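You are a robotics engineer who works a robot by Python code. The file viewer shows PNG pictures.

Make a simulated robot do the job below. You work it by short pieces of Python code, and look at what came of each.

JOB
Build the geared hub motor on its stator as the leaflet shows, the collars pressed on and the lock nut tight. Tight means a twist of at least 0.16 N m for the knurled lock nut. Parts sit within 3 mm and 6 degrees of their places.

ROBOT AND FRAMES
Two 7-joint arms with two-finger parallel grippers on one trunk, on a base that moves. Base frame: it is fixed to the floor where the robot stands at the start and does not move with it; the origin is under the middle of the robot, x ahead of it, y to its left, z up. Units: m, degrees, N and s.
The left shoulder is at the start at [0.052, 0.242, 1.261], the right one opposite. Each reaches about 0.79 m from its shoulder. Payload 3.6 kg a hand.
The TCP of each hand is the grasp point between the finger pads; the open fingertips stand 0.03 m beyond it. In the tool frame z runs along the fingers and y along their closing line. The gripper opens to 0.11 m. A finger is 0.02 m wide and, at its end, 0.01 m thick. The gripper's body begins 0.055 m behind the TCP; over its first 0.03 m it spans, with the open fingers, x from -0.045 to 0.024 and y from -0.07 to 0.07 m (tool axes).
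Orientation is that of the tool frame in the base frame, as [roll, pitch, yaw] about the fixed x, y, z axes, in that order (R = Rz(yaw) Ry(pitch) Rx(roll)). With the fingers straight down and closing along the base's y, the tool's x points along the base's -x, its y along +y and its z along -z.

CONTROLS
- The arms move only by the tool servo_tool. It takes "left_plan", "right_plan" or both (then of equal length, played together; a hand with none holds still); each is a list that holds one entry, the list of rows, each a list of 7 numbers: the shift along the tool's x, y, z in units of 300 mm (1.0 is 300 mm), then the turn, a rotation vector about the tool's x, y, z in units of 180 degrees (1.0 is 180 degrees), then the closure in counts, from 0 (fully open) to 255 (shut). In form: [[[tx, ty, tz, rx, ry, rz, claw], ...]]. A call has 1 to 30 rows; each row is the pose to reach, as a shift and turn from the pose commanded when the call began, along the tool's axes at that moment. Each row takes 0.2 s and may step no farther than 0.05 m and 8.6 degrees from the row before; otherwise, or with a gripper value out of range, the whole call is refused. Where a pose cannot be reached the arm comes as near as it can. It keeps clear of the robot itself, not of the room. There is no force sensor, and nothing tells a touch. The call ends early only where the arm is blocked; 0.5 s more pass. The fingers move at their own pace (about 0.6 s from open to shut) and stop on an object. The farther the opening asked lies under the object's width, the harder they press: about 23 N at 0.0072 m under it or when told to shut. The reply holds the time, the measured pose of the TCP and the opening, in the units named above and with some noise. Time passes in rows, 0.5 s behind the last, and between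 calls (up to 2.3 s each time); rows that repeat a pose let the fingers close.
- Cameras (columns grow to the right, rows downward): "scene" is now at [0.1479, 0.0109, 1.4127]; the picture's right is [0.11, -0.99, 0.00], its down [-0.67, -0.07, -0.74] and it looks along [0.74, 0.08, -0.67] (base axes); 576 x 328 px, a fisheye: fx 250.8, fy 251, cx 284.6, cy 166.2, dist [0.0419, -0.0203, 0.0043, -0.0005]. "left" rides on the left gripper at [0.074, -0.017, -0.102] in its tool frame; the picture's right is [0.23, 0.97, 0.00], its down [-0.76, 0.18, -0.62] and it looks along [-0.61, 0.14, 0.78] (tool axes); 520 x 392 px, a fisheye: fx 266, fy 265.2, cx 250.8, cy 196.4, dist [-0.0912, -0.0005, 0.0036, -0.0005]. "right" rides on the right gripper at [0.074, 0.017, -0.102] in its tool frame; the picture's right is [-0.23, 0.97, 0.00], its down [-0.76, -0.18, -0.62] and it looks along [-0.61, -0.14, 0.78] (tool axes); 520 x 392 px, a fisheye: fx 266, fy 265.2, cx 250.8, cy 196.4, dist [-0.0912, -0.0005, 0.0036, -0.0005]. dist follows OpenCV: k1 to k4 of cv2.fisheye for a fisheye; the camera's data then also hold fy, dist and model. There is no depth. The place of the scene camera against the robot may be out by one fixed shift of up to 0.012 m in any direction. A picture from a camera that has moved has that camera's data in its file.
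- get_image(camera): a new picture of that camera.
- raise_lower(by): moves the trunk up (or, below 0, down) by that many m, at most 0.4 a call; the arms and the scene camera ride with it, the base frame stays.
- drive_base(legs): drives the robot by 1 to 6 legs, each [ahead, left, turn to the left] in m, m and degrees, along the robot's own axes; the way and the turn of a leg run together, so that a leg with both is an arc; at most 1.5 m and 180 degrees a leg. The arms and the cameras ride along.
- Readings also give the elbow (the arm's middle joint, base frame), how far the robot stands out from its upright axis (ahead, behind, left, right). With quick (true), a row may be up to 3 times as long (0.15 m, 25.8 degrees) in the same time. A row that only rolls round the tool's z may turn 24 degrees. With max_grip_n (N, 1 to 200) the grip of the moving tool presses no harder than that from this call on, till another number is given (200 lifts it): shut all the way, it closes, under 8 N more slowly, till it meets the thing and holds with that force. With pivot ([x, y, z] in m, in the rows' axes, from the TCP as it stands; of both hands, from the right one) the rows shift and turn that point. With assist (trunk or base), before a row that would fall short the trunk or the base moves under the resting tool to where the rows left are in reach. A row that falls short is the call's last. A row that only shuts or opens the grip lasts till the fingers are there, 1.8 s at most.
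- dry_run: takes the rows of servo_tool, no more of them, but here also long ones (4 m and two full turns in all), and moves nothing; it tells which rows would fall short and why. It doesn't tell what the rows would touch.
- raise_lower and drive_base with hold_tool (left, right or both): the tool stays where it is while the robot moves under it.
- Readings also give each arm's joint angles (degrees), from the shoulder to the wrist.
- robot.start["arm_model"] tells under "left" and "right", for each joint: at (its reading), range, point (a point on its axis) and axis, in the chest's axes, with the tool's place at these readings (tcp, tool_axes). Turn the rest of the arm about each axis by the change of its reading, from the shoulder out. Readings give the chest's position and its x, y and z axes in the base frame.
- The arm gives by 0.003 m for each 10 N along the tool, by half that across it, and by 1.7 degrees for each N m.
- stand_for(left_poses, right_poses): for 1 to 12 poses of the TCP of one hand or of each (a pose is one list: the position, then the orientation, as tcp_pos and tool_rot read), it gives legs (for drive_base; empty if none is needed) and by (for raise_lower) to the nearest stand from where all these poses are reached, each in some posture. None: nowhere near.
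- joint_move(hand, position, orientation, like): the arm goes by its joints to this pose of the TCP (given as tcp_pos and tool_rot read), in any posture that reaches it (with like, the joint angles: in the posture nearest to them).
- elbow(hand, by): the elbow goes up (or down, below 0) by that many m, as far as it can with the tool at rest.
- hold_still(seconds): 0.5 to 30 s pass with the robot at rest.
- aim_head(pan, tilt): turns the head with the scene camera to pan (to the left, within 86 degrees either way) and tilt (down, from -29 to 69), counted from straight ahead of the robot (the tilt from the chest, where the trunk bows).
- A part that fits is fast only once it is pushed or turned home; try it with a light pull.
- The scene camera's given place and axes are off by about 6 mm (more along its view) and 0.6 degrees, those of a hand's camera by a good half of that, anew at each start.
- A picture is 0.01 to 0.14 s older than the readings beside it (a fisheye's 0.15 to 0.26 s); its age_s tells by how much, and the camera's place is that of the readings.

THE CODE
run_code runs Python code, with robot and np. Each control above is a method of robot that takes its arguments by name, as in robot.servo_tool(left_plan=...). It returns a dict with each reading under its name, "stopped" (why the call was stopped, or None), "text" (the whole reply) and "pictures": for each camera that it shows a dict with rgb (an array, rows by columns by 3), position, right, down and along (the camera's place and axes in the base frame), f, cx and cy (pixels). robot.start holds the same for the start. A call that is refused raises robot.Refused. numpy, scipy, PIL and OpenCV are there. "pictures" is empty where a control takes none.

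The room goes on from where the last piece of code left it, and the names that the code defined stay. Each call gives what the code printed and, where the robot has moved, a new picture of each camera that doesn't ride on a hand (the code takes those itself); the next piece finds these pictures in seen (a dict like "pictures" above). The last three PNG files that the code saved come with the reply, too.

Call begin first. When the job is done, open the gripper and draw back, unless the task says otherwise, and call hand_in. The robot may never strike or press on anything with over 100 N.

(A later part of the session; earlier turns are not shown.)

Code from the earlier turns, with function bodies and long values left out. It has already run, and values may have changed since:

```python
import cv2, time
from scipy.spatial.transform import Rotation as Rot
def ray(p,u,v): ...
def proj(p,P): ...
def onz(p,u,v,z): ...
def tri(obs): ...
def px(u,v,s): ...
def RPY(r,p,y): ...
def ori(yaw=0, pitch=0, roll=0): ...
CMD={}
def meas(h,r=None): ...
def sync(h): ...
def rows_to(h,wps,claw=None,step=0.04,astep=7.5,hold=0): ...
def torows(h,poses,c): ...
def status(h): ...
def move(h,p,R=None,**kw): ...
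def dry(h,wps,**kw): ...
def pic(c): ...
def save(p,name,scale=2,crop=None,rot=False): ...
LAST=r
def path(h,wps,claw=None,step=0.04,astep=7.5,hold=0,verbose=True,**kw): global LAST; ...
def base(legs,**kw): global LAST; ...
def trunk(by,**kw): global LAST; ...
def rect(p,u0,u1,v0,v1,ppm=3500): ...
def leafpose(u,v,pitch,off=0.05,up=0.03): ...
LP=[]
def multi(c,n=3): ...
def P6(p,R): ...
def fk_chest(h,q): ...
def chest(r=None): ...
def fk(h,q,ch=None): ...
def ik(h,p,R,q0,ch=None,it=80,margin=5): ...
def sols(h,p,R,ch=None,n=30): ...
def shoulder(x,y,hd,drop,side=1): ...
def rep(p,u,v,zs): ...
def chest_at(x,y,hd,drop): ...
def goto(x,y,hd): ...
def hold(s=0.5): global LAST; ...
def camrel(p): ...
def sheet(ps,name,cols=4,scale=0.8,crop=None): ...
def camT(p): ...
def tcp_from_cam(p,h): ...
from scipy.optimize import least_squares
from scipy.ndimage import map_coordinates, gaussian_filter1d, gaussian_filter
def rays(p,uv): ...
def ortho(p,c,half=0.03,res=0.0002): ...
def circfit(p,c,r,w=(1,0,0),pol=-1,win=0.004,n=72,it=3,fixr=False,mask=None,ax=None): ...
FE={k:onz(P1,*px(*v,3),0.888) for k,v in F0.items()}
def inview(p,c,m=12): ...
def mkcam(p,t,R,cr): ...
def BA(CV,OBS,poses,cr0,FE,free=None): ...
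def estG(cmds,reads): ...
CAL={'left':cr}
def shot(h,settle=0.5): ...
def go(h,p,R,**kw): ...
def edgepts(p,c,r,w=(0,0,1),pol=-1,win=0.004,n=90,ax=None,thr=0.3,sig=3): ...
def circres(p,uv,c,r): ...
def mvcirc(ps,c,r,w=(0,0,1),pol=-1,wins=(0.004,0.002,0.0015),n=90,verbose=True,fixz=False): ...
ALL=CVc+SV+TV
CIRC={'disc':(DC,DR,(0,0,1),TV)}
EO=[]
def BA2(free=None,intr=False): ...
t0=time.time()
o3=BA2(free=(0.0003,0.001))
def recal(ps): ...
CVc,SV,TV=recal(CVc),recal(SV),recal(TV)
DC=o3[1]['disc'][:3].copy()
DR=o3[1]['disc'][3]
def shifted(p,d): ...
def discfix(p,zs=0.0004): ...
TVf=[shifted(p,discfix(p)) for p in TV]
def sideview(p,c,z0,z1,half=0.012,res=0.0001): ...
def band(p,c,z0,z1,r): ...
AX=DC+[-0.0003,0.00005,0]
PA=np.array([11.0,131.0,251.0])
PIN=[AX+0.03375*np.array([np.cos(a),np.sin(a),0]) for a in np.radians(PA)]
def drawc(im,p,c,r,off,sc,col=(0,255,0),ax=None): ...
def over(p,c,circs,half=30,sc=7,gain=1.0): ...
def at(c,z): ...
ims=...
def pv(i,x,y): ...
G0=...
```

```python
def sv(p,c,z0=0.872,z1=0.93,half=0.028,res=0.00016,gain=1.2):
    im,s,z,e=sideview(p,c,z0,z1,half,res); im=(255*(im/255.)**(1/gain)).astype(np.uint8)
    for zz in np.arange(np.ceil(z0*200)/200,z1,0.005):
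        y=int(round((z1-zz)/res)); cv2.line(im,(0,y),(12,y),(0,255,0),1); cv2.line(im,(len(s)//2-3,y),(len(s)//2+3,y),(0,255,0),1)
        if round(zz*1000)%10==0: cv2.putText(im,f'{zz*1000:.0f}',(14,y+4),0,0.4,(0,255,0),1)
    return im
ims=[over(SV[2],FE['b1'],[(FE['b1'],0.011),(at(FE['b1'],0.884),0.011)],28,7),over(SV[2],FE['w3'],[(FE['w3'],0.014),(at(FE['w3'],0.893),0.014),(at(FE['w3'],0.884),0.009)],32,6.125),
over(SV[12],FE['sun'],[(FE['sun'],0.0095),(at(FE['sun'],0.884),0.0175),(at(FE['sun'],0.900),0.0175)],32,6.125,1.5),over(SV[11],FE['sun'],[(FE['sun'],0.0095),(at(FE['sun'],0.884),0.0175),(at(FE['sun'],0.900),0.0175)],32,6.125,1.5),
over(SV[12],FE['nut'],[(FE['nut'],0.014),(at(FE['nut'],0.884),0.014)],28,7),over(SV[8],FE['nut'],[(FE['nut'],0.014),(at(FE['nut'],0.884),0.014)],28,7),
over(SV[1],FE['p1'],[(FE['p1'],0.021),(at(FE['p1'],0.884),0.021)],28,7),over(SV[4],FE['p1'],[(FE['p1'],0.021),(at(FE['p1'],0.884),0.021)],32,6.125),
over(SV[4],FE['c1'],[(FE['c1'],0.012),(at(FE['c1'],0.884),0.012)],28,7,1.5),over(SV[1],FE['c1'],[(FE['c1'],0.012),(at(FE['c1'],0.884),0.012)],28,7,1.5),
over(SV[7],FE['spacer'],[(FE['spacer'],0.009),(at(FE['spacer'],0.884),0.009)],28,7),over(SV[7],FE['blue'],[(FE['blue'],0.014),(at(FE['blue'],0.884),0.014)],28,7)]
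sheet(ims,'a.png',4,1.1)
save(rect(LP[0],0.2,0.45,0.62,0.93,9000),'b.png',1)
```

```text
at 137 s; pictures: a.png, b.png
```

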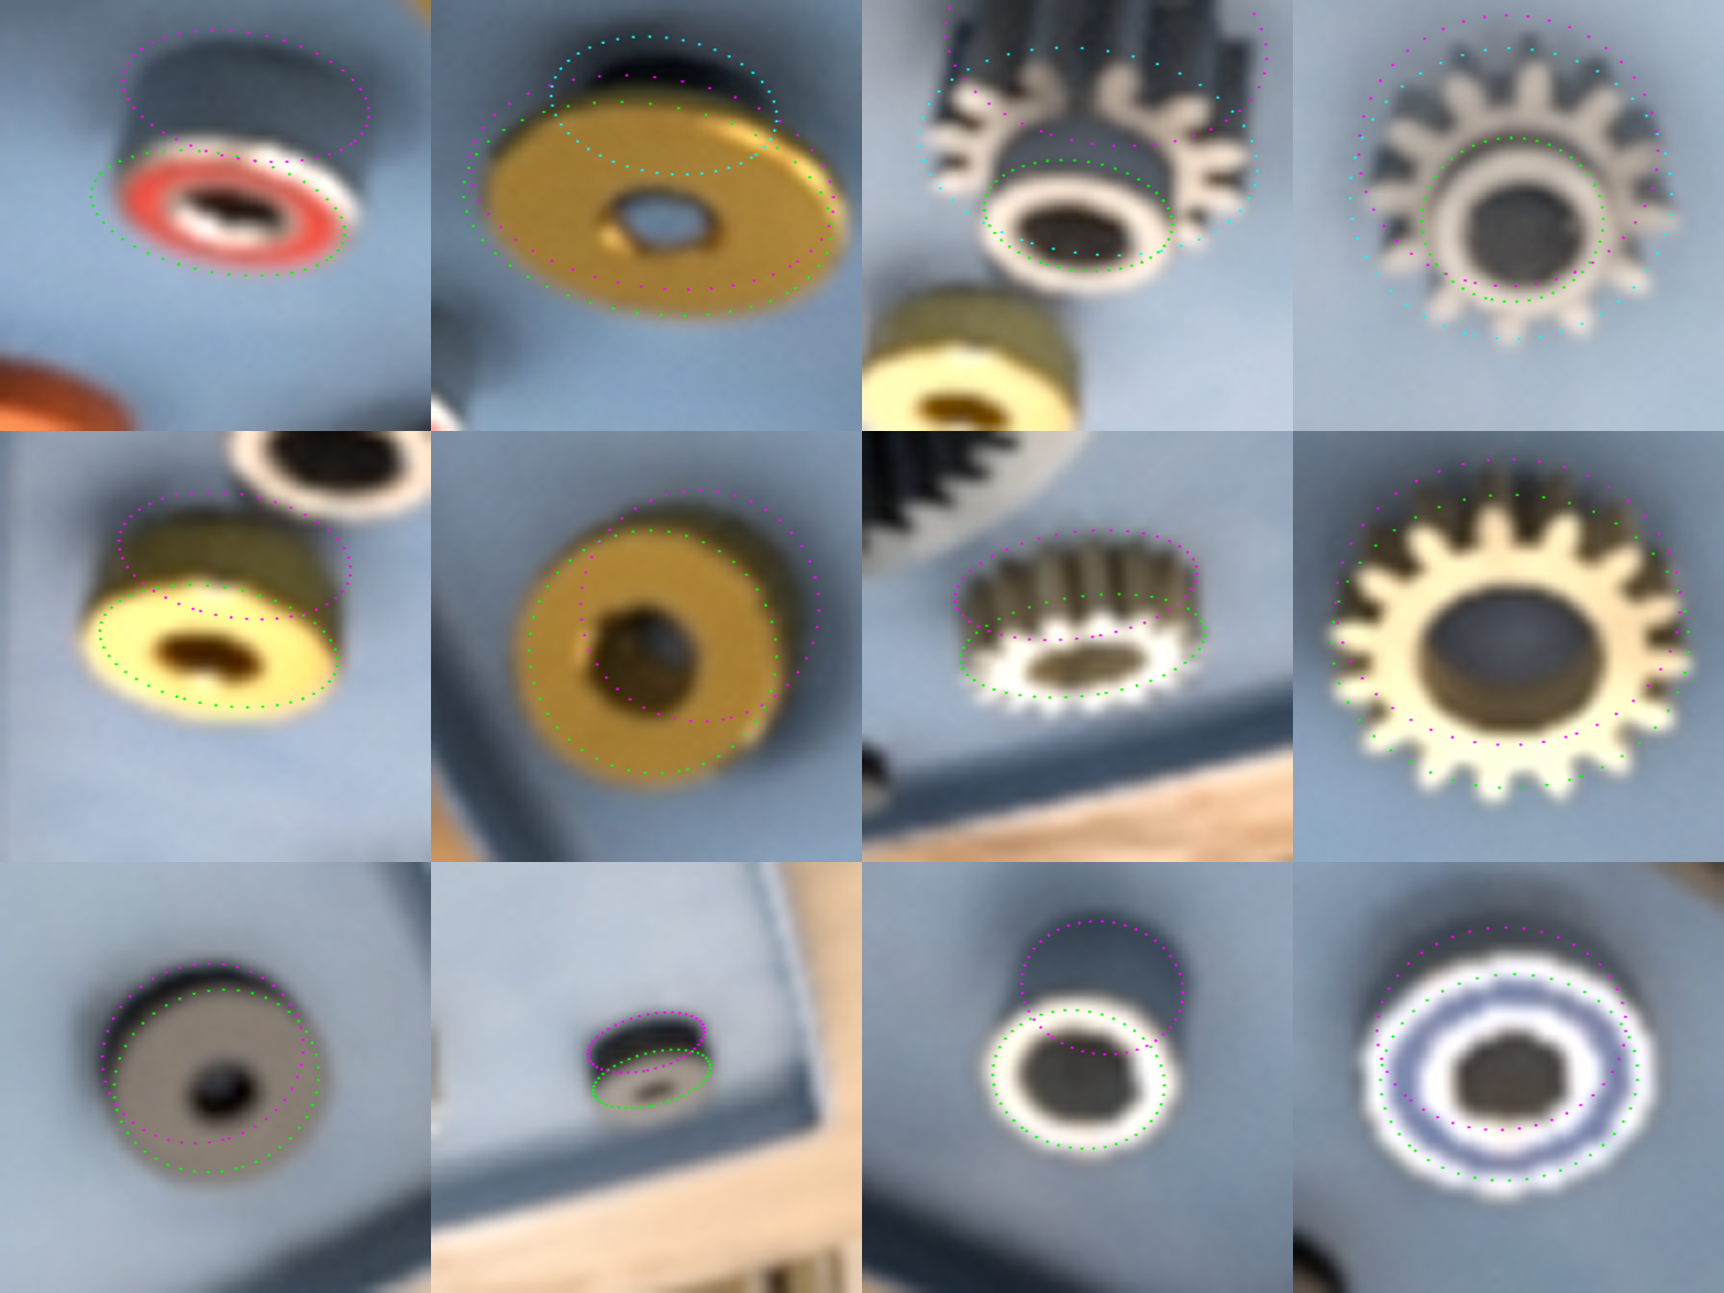

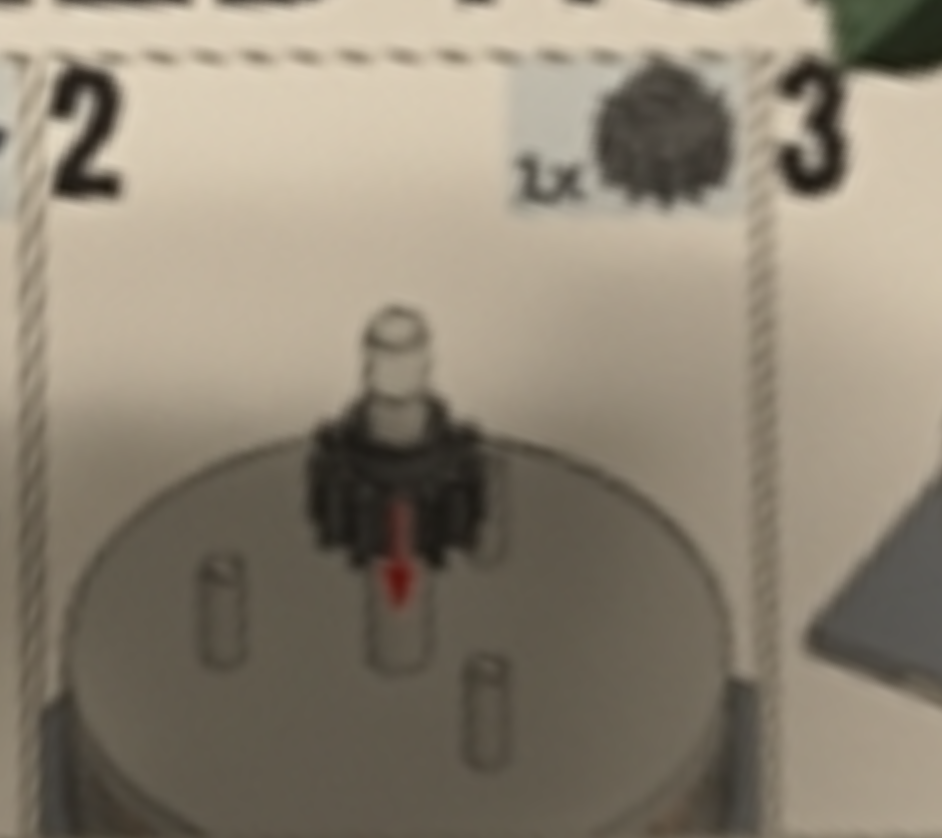

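```python
ALLT=CVc+SV
def near(c,d=0.26): return [p for p in ALLT if inview(p,c,25) and np.linalg.norm(p['position']-c)<d]
RAD={}
for k,r,w,pol,z in[('p1',0.0115,(1,0,0),1,0.896),('p2',0.0115,(1,0,0),1,0.896),('p3',0.0115,(1,0,0),1,0.896),('sun',0.0065,(1,0,0),1,0.910),('nut',0.015,(1,0,0),-1,0.897),('gw',0.014,(1,0,-0.7),-1,0.897),('blue',0.016,(1,0,0),-1,0.894),('spacer',0.0065,(1,0,0),1,0.903),('c1',0.013,(0,0,1),1,0.888),('c2',0.013,(0,0,1),1,0.888),('c3',0.013,(0,0,1),1,0.888),('seal',0.017,(1,0,0),-1,0.892)]:
    print(k,end=' '); c,r,_=mvcirc(near(FE[k]),at(FE[k],z),r,w,pol,wins=(0.003,0.002,0.0015),n=36); FE[k]=c; RAD[k]=r
def grip(h,c,hold_=3,**kw): return path(h,[CMD[h]],claw=c,hold=hold_,**kw)
def cl(gap): return float(np.clip(255*(1-gap/0.11),0,255))
move('left',[0.62,0.02,1.09],ori(-20,0))
grip('left',cl(0.03)); s=shot('left'); print(s['gap'])
t,R=s['cmd']; im=over(s,t+R.apply([0,0,0.01]),[],75,7,1.3); off=np.round(proj(s,t+R.apply([0,0,0.01]))).astype(int)-75
for sg in(-1,1):
    for x in(-0.01,0.01):
        for y,z in((0.015,0.03),(0.025,0.03),(0.015,0.02),(0.015,0.01),(0.015,0)):
            q=(proj(s,t+R.apply([x,sg*y,z]))-off+0.5)*7-0.5; cv2.circle(im,tuple(q.round().astype(int).tolist()),3,(255,0,0),-1)
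save(im,'a.png',1)
```

```text
p1 c [0.7974 0.5239 0.8959] r 0.0107 med px 0.26 views 3
p2 c [0.7969 0.4355 0.8965] r 0.01079 med px 0.25 views 5
p3 c [0.879  0.2439 0.8959] r 0.01081 med px 0.21 views 4
sun c [0.7305 0.1729 0.9096] r 0.00611 med px 0.29 views 5
nut c [0.7917 0.1783 0.8978] r 0.01497 med px 0.36 views 5
gw c [0.6459 0.1632 0.897 ] r 0.01346 med px 0.34 views 5
blue c [0.8248 0.3499 0.8936] r 0.01592 med px 0.32 views 4
spacer c [0.8644 0.2979 0.9018] r 0.00626 med px 0.34 views 6
c1 c [  814.3327   114.5586 -1134.7959] r 90.28726 med px 0.0 views 1
c2 c [0.8593 0.4584 0.8857] r 0.01379 med px 0.36 views 2
c3 c [0.8734 0.3579 0.889 ] r 0.01419 med px 0.53 views 4
seal c [0.5961 0.2767 0.8915] r 0.01584 med px 0.28 views 4
left pos [0.6195 0.0222 1.0907] err(mm) [-0.5  2.2  0.7] roterr [-0.1 -0.2  0.1] gap 0.11 J [133.1, 25.1, -98.3, 116.0, 149.8, -99.9, 97.7] t 138.6
left pos [0.6195 0.0219 1.0909] err(mm) [-0.5  1.9  0.9] roterr [-0.  -0.1  0.1] gap 0.0301 J [133.1, 25.0, -98.3, 115.9, 149.9, -100.0, 97.7] t 139.9
0.0301
at 140 s; pictures: scene, a.png
```

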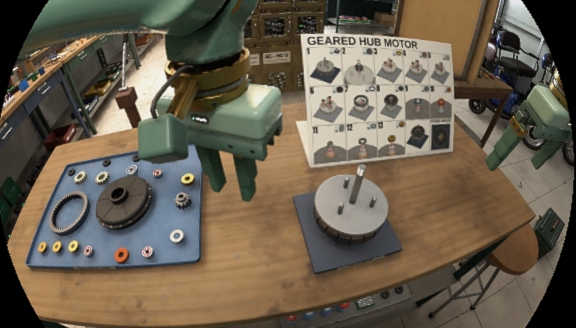

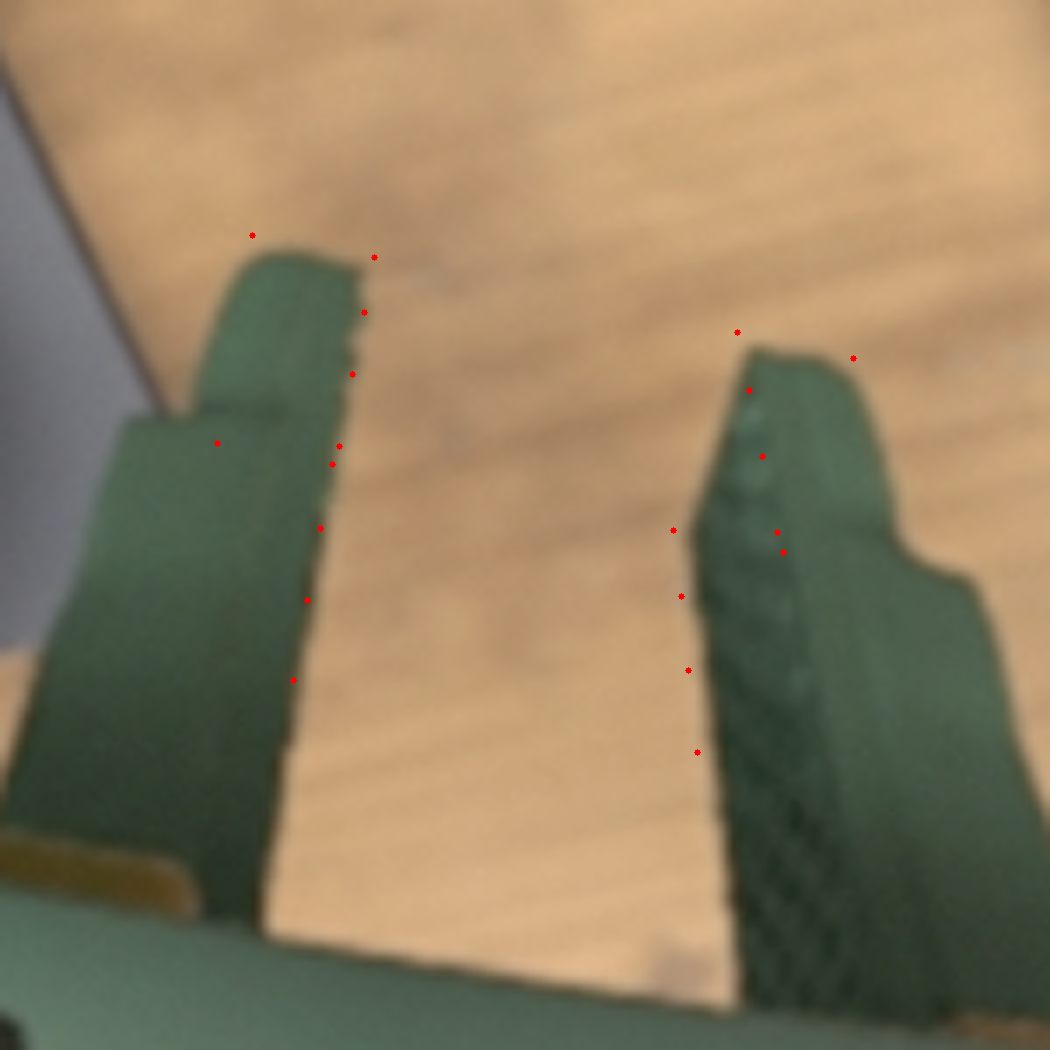

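```python
for p,R in[([0.69,-0.29,1.01],ori(90,62)),([0.645,-0.285,1.01],ori(70,62))]:
    print(p)
    for m,q,el in sols('right',p,R,n=40)[:8]: print(round(m),q.round(),el.round(2))
print(LAST['right_joint angles'],LAST['right_tcp_pos'])
```

```text
[0.69, -0.29, 1.01]
38 [100.  76. -98. 106. -49.  70.  78.] [ 0.43 -0.58  1.14]
38 [ 102.   76. -100.  106.  -49.   69.   78.] [ 0.43 -0.58  1.14]
38 [ 54.  71. -42. 106. -69.  81.  87.] [ 0.42 -0.57  1.07]
29 [-37. 115.  26. 106. -22.  62.  59.] [ 0.45 -0.56  1.22]
29 [-37. 115.  27. 106. -23.  63.  60.] [ 0.45 -0.56  1.22]
29 [-37. 115.  27. 106. -23.  63.  60.] [ 0.45 -0.56  1.22]
26 [ 119.   74. -121.  106.  -42.   66.   73.] [ 0.43 -0.58  1.17]
25 [  36.   30.    9.  106. -133.  139.   77.] [ 0.47 -0.44  0.92]
[0.645, -0.285, 1.01]
15 [  19.   29.   22.  129.  135. -122.    8.] [ 0.39 -0.44  0.88]
15 [ -8. 125. -13. 129.  23.  37.  37.] [ 0.41 -0.54  1.3 ]
15 [ -3. 115. -11. 129.   2.  32.  59.] [ 0.38 -0.57  1.26]
15 [ -3. 115. -11. 129.   3.  32.  58.] [ 0.38 -0.57  1.26]
15 [  -9.  129.  -14.  129. -131.  -40. -129.] [ 0.42 -0.53  1.32]
15 [ -5. 119. -12. 129.  11.  33.  50.] [ 0.39 -0.56  1.28]
15 [ -5. 120. -12. 129.  13.  34.  48.] [ 0.39 -0.56  1.28]
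15 [  -6.  121.  -12.  129. -147.  -34. -117.] [ 0.4  -0.55  1.29]
[164.8, 75.5, -126.9, 125.4, -110.8, 118.5, -173.6] [0.6247, -0.3895, 1.1209]
at 140 s; pictures: none, as the robot has not moved
```

```python
pt,Rt=np.array([0.66,-0.42,1.14]),ori(90,62)
q1,e=ik('right',pt,Rt,[100,76,-98,106,-49,70,78]); print(q1.round(),e)
q0=np.array(LAST['right_joint angles'])
for a in np.linspace(0,1,8): print(fk('right',q0+a*(q1-q0))[0])
r=robot.joint_move(hand='right',position=pt.tolist(),orientation=Rt.as_euler('xyz',degrees=True).tolist(),like=q1.tolist()); LAST=r
CMD['right']=(pt,Rt); print(r['stopped'],status('right'))
```

```text
[115.  85. -90.  92. -63. 111.  69.] 3.1267236424138903e-05
[ 0.6238 -0.3894  1.12  ]
[ 0.6263 -0.3836  1.1154]
[ 0.6293 -0.38    1.1138]
[ 0.6333 -0.3794  1.1151]
[ 0.6385 -0.3826  1.1189]
[ 0.6449 -0.3901  1.1246]
[ 0.6523 -0.4025  1.1318]
[ 0.66 -0.42  1.14]
None right pos [ 0.6603 -0.4198  1.1405] err(mm) [0.3 0.2 0.5] roterr [ 0.  -0.  -0.1] gap 0.1101 J [131.5, 85.5, -106.9, 92.2, -61.4, 110.0, 69.5] t 144.9
at 145 s; pictures: scene
```

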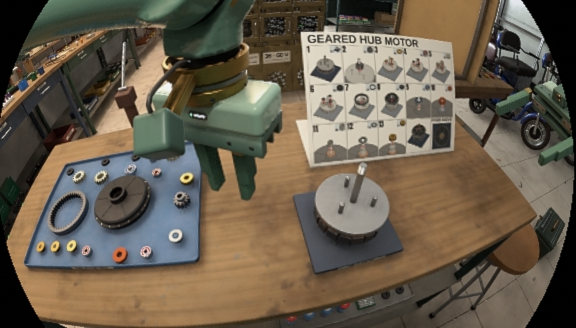

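```python
OBSP=(np.array([0.695,-0.30,1.015]),ori(90,62))
go('right',[0.69,-0.38,1.03],ori(90,62)); go('right',*OBSP)
CAL['right']=(np.array([0.0741,0.017,-0.1009]),None)
p=pic('right'); t,R=CMD['right']; c,C=camT(p); CAL['right']=(R.inv().apply(c-t),R.inv()*C); print(CAL['right'][0],CAL['right'][1].as_matrix().T)
RO=shot('right')
def model_circs(): return [(DC,DR),(at(AX,1.0385),0.005)]+[(at(q,0.977),0.003) for q in PIN]
save(over(RO,at(AX,0.99),model_circs(),100,5)[::-1,::-1],'a.png',1)
```

```text
right pos [ 0.6905 -0.3796  1.0308] err(mm) [0.5 0.4 0.8] roterr [ 0.2 -0.1  0. ] gap 0.1101 J [116.5, 80.8, -111.8, 95.0, -51.6, 89.2, 64.2] t 146.2
right pos [ 0.6955 -0.2987  1.0157] err(mm) [0.5 1.3 0.7] roterr [0.  0.  0.1] gap 0.1101 J [115.5, 75.2, -114.0, 104.9, -44.9, 70.4, 74.8] t 147.2
[ 0.0732  0.0164 -0.1015] [[-0.2277  0.9737 -0.0003]
 [-0.7632 -0.1787 -0.621 ]
 [-0.6047 -0.1412  0.7838]]
at 148 s; pictures: scene, a.png
```

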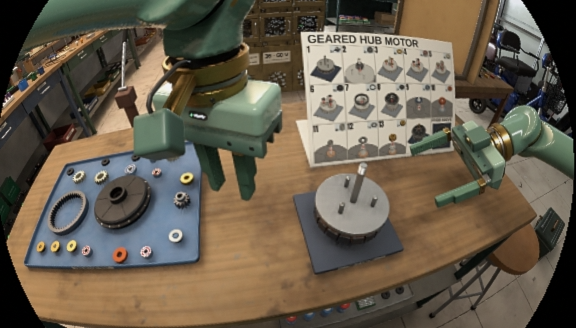

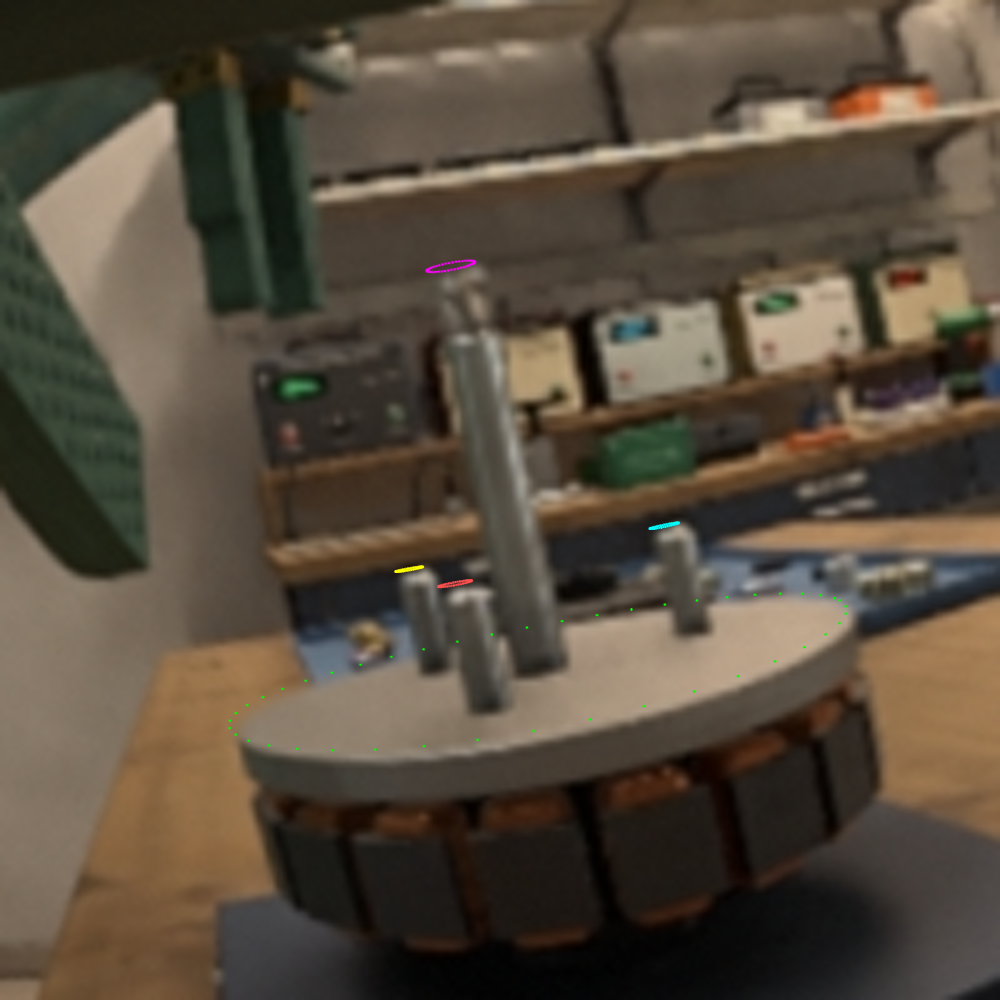

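```python
off=np.round(proj(RO,at(AX,0.99))).astype(int)-100
def fl(x,y): return off+(999-np.array([x,y])+0.5)/5-0.5
PTS=[(at(PIN[1],0.977),fl(419,572)),(at(PIN[2],0.977),fl(469,591)),(at(PIN[0],0.977),fl(674,527)),(at(AX,1.0385),fl(462,268)),(AX,fl(538,667)),(PIN[2],fl(489,707)),(PIN[1],fl(433,669)),(PIN[0],fl(691,630))]
def adj(p,x):
    q=dict(p); R=Rot.from_rotvec(x[3:6]); q['position']=p['position']+x[:3]
    for k in('right','down','along'): q[k]=R.apply(p[k])
    return q
x=np.zeros(6)
for it in range(3):
    uv=edgepts(adj(RO,x),DC,DR,(1,1,1),0,0.004,90) if it else np.zeros((0,2))
    f=least_squares(lambda x:np.r_[np.concatenate([proj(adj(RO,x),P)-u for P,u in PTS])/0.4,circres(adj(RO,x),uv,DC,DR)/0.8 if it else [],x[:3]/0.004,x[3:]/0.008],x,x_scale=0.001,loss='cauchy'); x=f.x
print(x[:3]*1000,np.degrees(x[3:]),f.fun[:16].round(1)*0.4)
ROc=adj(RO,x); t,R=CMD['right']; c,C=camT(ROc); CAL['right']=(R.inv().apply(c-t),R.inv()*C)
def side(p,c=None,z0=0.94,z1=1.07,half=0.08,res=0.00015,gain=1.3,tick=0.005):
    c=AX if c is None else c
    im,s,z,e=sideview(p,c,z0,z1,half,res); im=(255*(im/255.)**(1/gain)).astype(np.uint8)
    for zz in np.arange(np.ceil(z0/tick)*tick,z1,tick):
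        y=int(round((z1-zz)/res)); cv2.line(im,(0,y),(12,y),(0,255,0),1); cv2.line(im,(len(s)//2-3,y),(len(s)//2+3,y),(0,255,0),1)
        if round(zz*1000)%10==0: cv2.putText(im,f'{zz*1000:.0f}',(14,y+4),0,0.45,(0,255,0),1)
    return im
save(side(ROc),'a.png',1)
```

```text
[-0.814   1.5559  3.8633] [-0.5919  0.0792  0.0621] [ 0.96 -0.    1.36  0.12  0.64 -0.4   1.16 -0.16 -0.36 -0.8  -0.16 -0.8  -0.72 -0.28 -0.32 -0.6 ]
at 148 s; pictures: a.png
```

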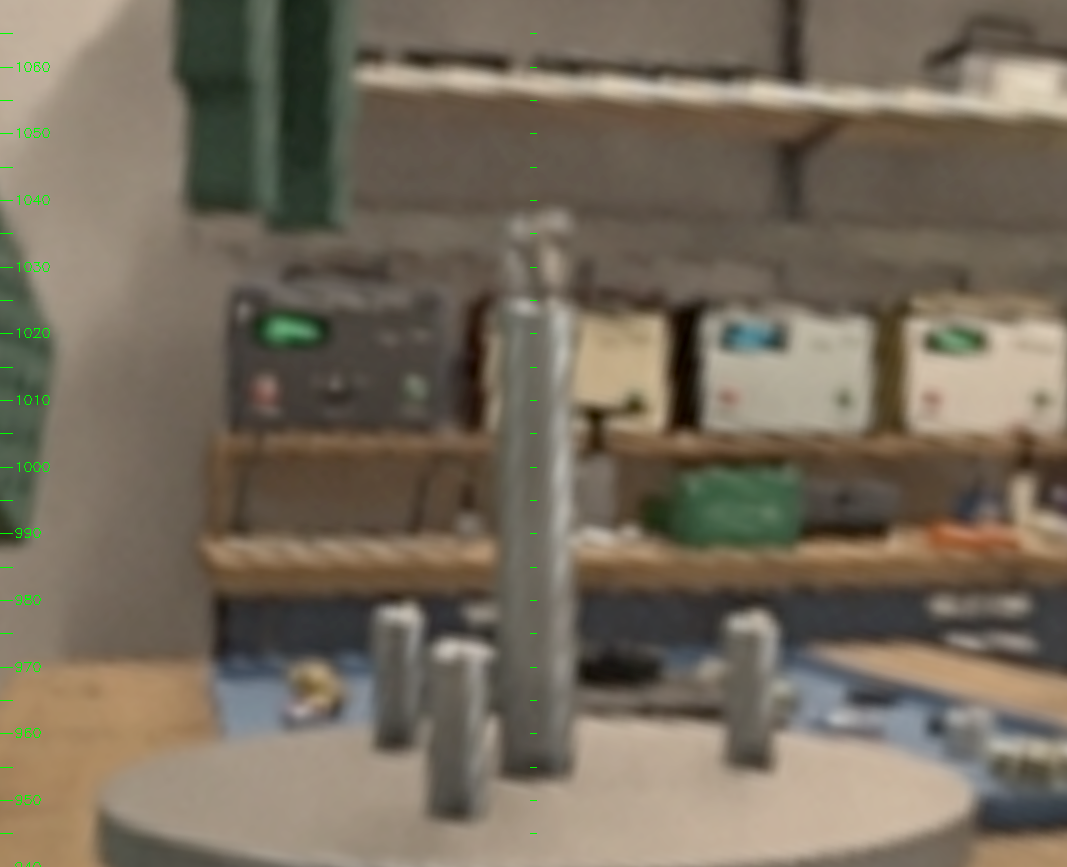

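```python
H='left'; TIP=0.03
def tipto(c,ztip,R,**kw): return move(H,np.array([c[0],c[1],ztip])-R.apply([0,0,TIP]),R,**kw)
def travel(c,ztip,R,zsafe=1.06,**kw):
    p0,R0_=CMD[H]; z=max(zsafe+TIP,p0[2]); tgt=np.array([c[0],c[1],ztip])-R.apply([0,0,TIP]); wps=[]
    if z>p0[2]+1e-4: wps.append((at(p0,z),R0_))
    z2=max(zsafe+TIP,tgt[2]); y0=yawof(R0_); y1=yawof(R)
    n=max(1,int(np.ceil(abs(y1-y0)/90)))
    for i in range(1,n+1): wps.append((at(p0,z)+(at(tgt,z2)-at(p0,z))*i/n,R if i==n else ori(y0+(y1-y0)*i/n)))
    if z2>tgt[2]+1e-4: wps.append((tgt,R))
    t=dry(H,wps)
    if 'every row' not in t: print('NOT REACHABLE',t); return False
    return path(H,wps,**kw)
def yawof(R):
    x=R.apply([-1,0,0]); y=np.degrees(np.arctan2(x[1],x[0])); return y-360 if y>100 else y
def intool(s,P): t,R=s['cmd']; return R.inv().apply(P-t)
c=FE['sun']; grip(H,cl(0.036),verbose=False)
travel(c,0.925,ori(0),zsafe=0.98)
s=shot(H); f=circfit(s,c,0.0062,(1,0,0),1,win=0.0025); f2=circfit(s,c,0.0097,(1,0,0),-1,win=0.002); print(f,f2,c)
save(over(s,c,[(f['c'],f['r']),(f2['c'],f2['r']),(at(f['c'],0.902),0.0175)],60,8,1.3),'a.png',1)
```

```text
left pos [0.7312 0.1733 0.9553] err(mm) [0.7 0.4 0.3] roterr [-0.2  0.  -0.2] gap 0.036 J [115.7, 45.4, -108.5, 107.4, 126.5, -95.1, 88.0] t 150.9
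{'c': array([0.7306, 0.1743, 0.9096]), 'r': np.float64(0.006389290459994741), 'inl': np.float64(1.0), 'rms': np.float64(0.00011003055429729586), 'uv': array([252.5226, 141.3012])} {'c': array([0.7305, 0.1744, 0.9096]), 'r': np.float64(0.00949950492391957), 'inl': np.float64(0.6388888888888888), 'rms': np.float64(0.00018786743703945832), 'uv': array([252.6872, 141.084 ])} [0.7305 0.1729 0.9096]
at 151 s; pictures: scene, a.png
```

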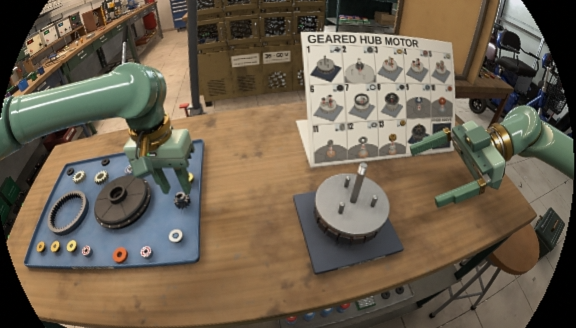

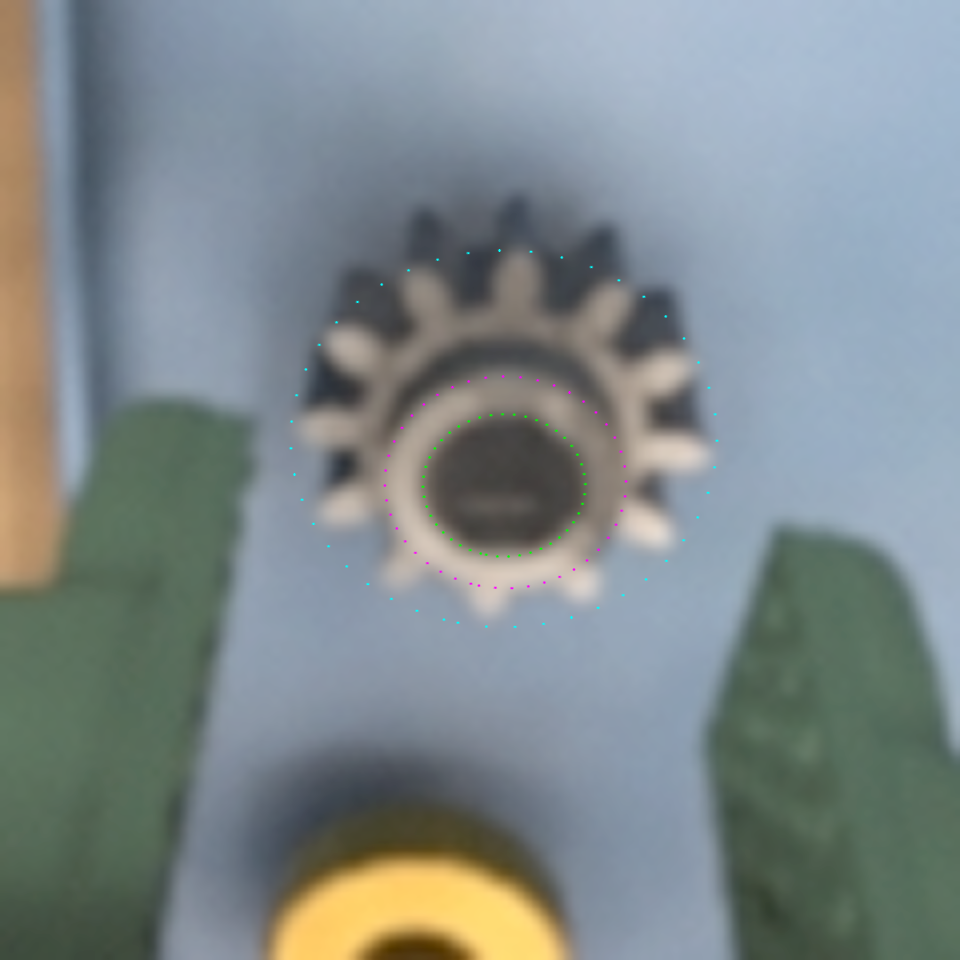

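```python
c=f['c']; tipto(c,0.9028,ori(0),step=0.01)
s=shot(H); f=circfit(s,c,0.0064,(1,0,0),1,win=0.0025); print(intool(s,f['c'])*1000,f['r'],f['inl'])
save(over(s,c,[(f['c'],f['r']),(at(f['c'],0.901),0.017)],60,8,1.3),'a.png',1)
```

```text
left pos [0.7313 0.1747 0.9328] err(mm) [ 0.7  0.4 -0. ] roterr [-0.2  0.  -0.1] gap 0.036 J [112.8, 45.6, -108.8, 107.2, 122.9, -92.8, 87.3] t 152.3
[-0.0396 -0.6168 23.2377] 0.00637891075468779 1.0
at 153 s; pictures: scene, a.png
```

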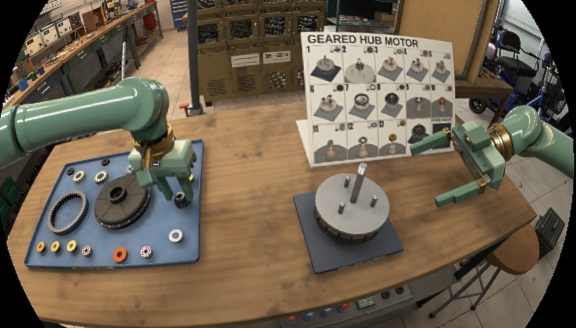

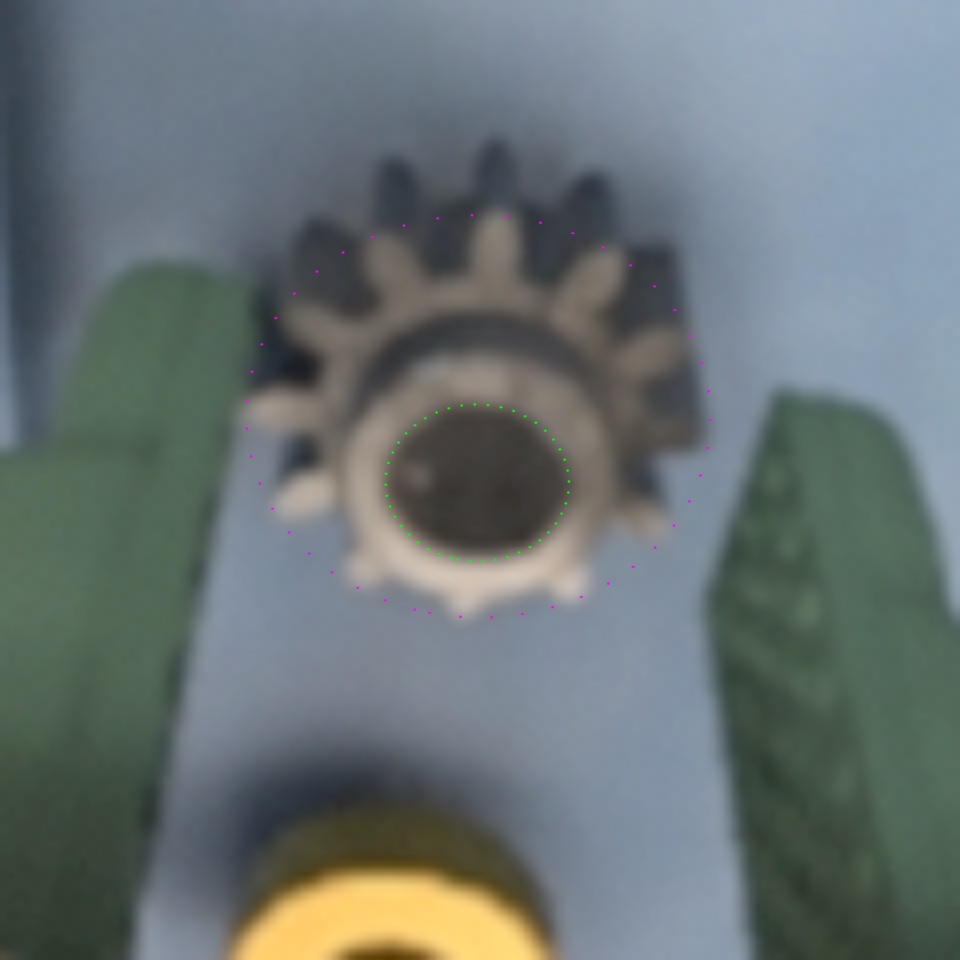

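```python
grip(H,cl(0.024),1,verbose=False); grip(H,255,3)
def inhand(s,zt,r,w,pol,xy=(0,0),**kw):
    t,R=s['cmd']; E=R.as_matrix(); f=circfit(s,t+R.apply([xy[0],xy[1],zt]),r,w,pol,ax=E,**kw)
    f['t']=intool(s,f['c']); return f
s=shot(H); f=inhand(s,0.0232,0.0064,(1,0,0),1,win=0.0025); print(f['t']*1000,f['r'],f['inl'])
tipto(CMD[H][0],0.93,ori(0),step=0.01)
s=shot(H); f=inhand(s,0.0232,0.0064,(1,0,0),1,win=0.0025); print(f['t']*1000,f['r'],f['inl'])
save(over(s,f['c'],[(f['c'],f['r'])],60,8,1.3),'a.png',1)
```

```text
left pos [0.7306 0.174  0.9331] err(mm) [-0.  -0.3  0.3] roterr [-0.2  0.  -0.2] gap 0.0189 J [112.7, 45.6, -108.8, 107.3, 122.8, -92.7, 87.3] t 154.7
[-0.0154 -0.0628 23.2   ] 0.006394490561201889 0.9722222222222222
left pos [0.7303 0.1746 0.9585] err(mm) [-0.3  0.3 -1.5] roterr [-0.2  0.1 -0.2] gap 0.0189 J [116.2, 45.8, -108.3, 107.5, 127.2, -95.7, 88.0] t 156.3
[-0.0311 -0.021  23.2   ] 0.006392209921986143 0.9861111111111112
at 157 s; pictures: scene, a.png
```

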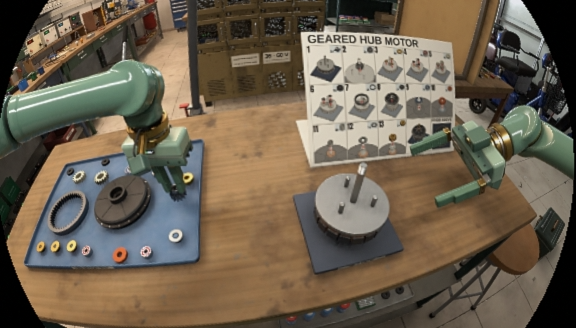

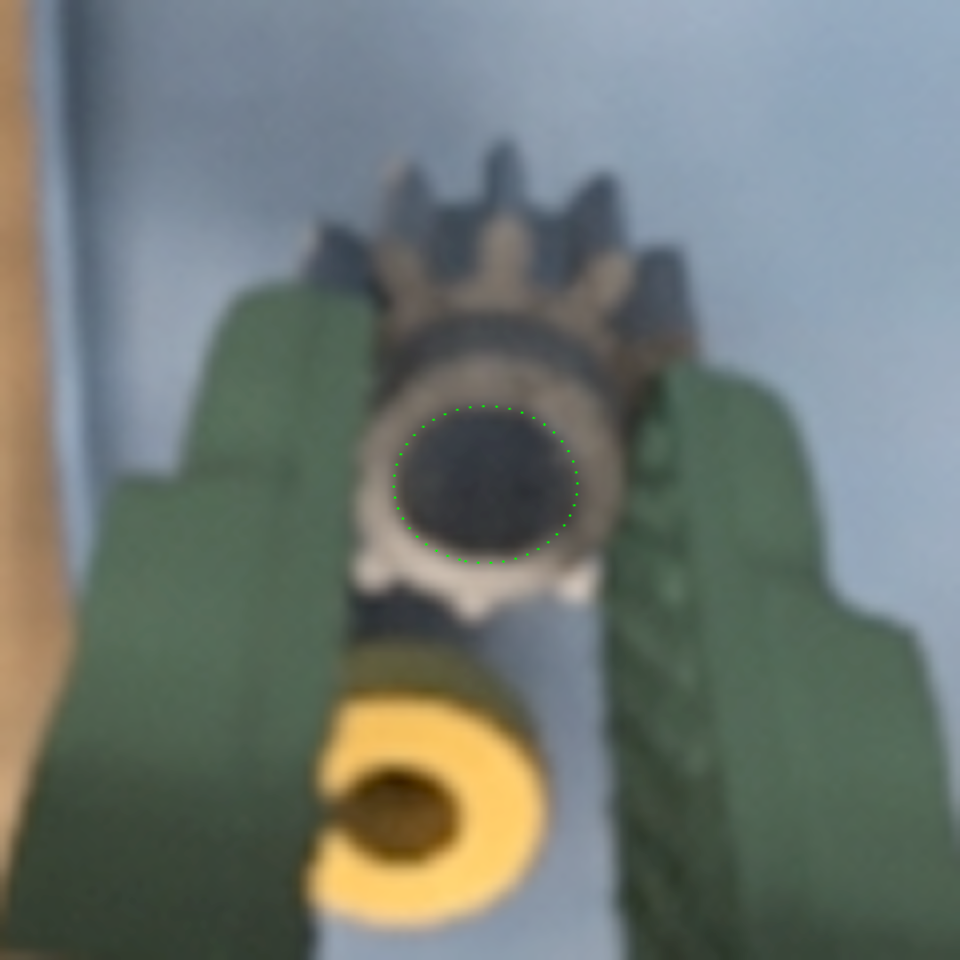

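```python
def fmask(p):
    im=p['rgb'].astype(int); m=((im[...,1]>im[...,0]+6)&(im[...,1]>im[...,2]+3)).astype(np.uint8)
    m=cv2.morphologyEx(m,cv2.MORPH_OPEN,np.ones((3,3),np.uint8)); return cv2.dilate(m,np.ones((9,9),np.uint8))>0
def keep(m,uv): ij=np.round(uv).astype(int); return uv[~m[ij[:,1],ij[:,0]]]
def discfix(p,zs=0.0004,C=None,R_=None,w=(0,0,1),pol=-1,out=None):
    C=DC if C is None else C; R_=DR if R_ is None else R_
    d=np.zeros(3); m=fmask(p)
    for win in(0.003,0.0015):
        uv=keep(m,edgepts(shifted(p,d),C,R_,w,pol,win,180))
        f=least_squares(lambda x:np.r_[circres(shifted(p,x),uv,C,R_)/0.3,x[2]/zs],d,loss='cauchy',x_scale=0.001); d=f.x
    if out is not None: out.update(n=int((np.abs(f.fun[:-1])<1.7).sum()),uv=uv)
    return d
PART=dict(xy=np.zeros(2),below=0.0188)
travel(AX,1.0385+0.0188+0.004,ori(0),zsafe=1.075)
def look(tgt,show=True,z0=1.0,z1=1.09):
    s=shot(H); o={}; d=discfix(s,out=o); t,R=s['cmd']
    pc=t+d+R.apply([*PART['xy'],TIP+PART['below']]); e=pc-tgt
    print('d',(d*1000).round(2),'n',o['n'],'part-target xy',(e[:2]*1000).round(2),'bottom z',pc[2].round(4))
    if show:
        sf=shifted(s,d); im=over(sf,at(tgt,min(pc[2],1.0)),[(DC,DR),(pc,0.004),(at(tgt,pc[2]),0.004)],110,4,1.1)
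        r=shot('right',0); im2=side(r,tgt,z0,z1,0.05,(z1-z0)/im.shape[0]); save(np.hstack([im[:im2.shape[0]],im2[:im.shape[0]]]),'a.png',1)
    return e,s,d
e,s,d=look(AX)
```

```text
left pos [ 0.6831 -0.1533  1.0925] err(mm) [0.8 0.9 1.2] roterr [-0.3  0.  -0.1] gap 0.0189 J [128.3, -8.6, -96.7, 72.3, 153.1, -107.0, 112.9] t 160.0
d [-1.41  0.35  0.22] n 139 part-target xy [-1.41  0.35] bottom z 1.0427
at 160 s; pictures: scene, a.png
```

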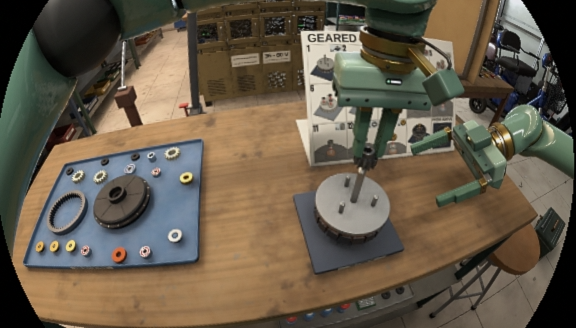

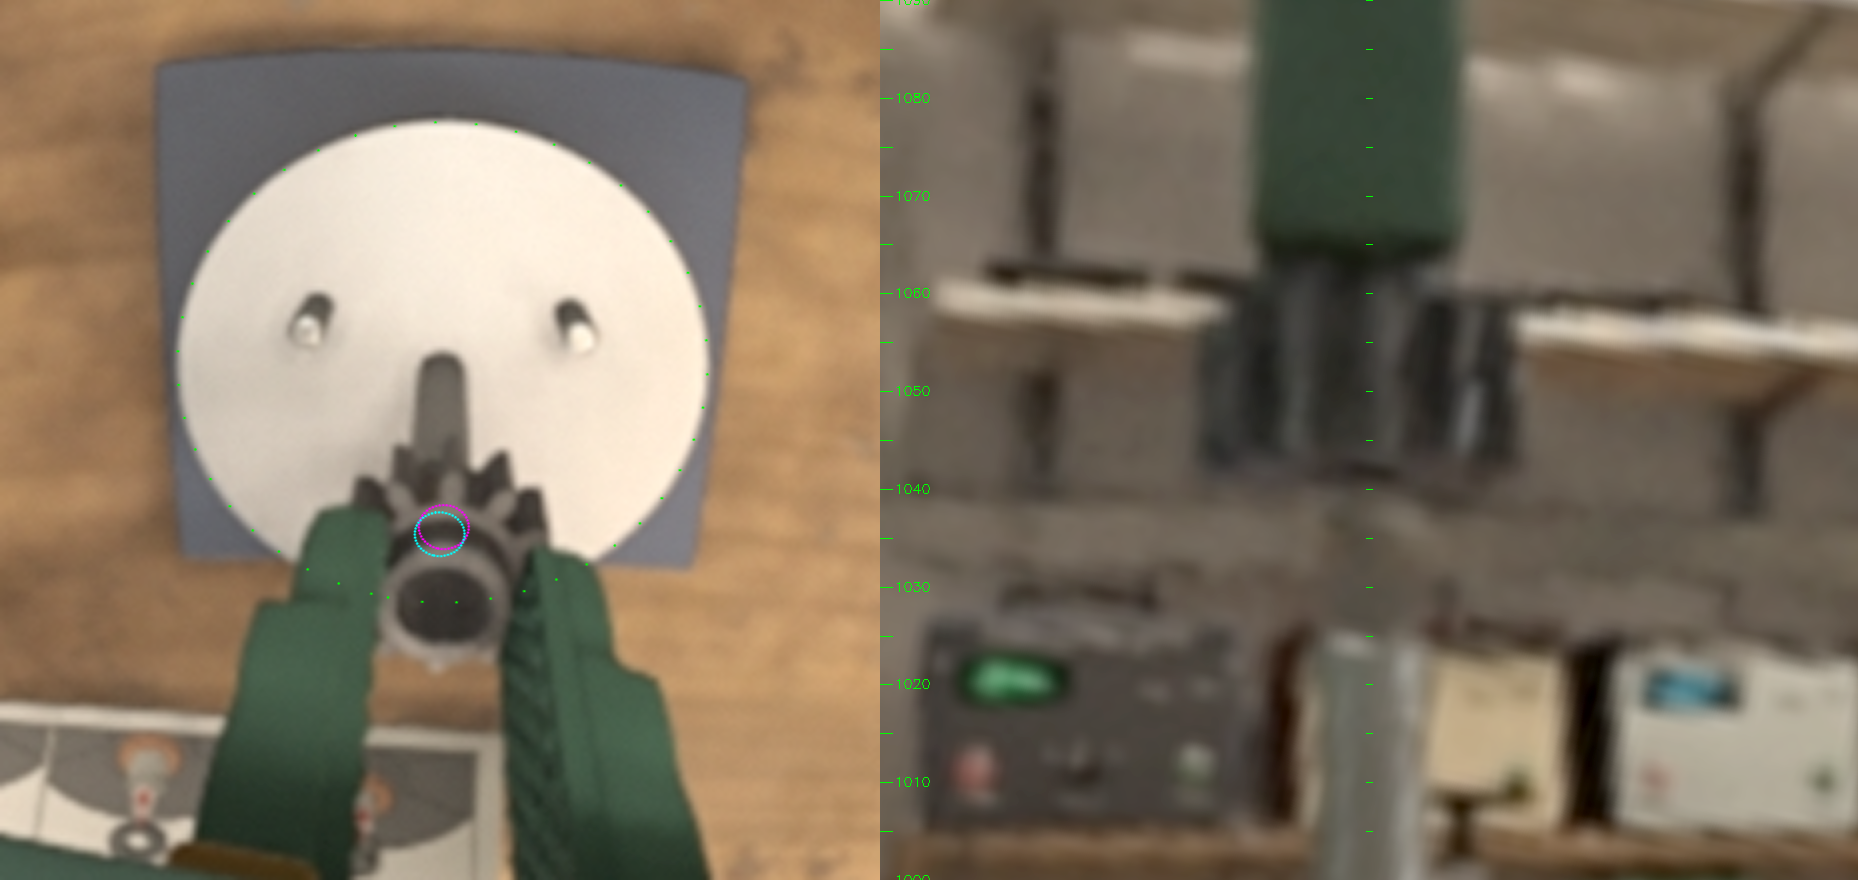

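```python
def nudge(d,**kw):
    p,R=CMD[H]; kw.setdefault('verbose',False); return move(H,p+np.array(d),R,**kw)
def align(tgt,tol=0.00022,n=5):
    for i in range(n):
        e,s,d=look(tgt,False)
        if np.linalg.norm(e[:2])<tol: return True
        if np.linalg.norm(e[:2])>0.004: print('big error'); return False
        nudge([-e[0]*0.9,-e[1]*0.9,0])
    return False
print(align(AX))
nudge([0,0,-0.004],step=0.002); e,s,d=look(AX,False)
nudge([0,0,-0.005],step=0.002); e,s,d=look(AX)
```

```text
d [-1.47  0.32  0.33] n 140 part-target xy [-1.47  0.32] bottom z 1.0428
d [-1.2   0.34  0.62] n 140 part-target xy [0.12 0.05] bottom z 1.0431
True
d [-0.72 -0.33  0.12] n 140 part-target xy [ 0.6  -0.61] bottom z 1.0386
d [-1.11 -0.33  0.82] n 140 part-target xy [ 0.21 -0.62] bottom z 1.0343
at 165 s; pictures: scene, a.png
```

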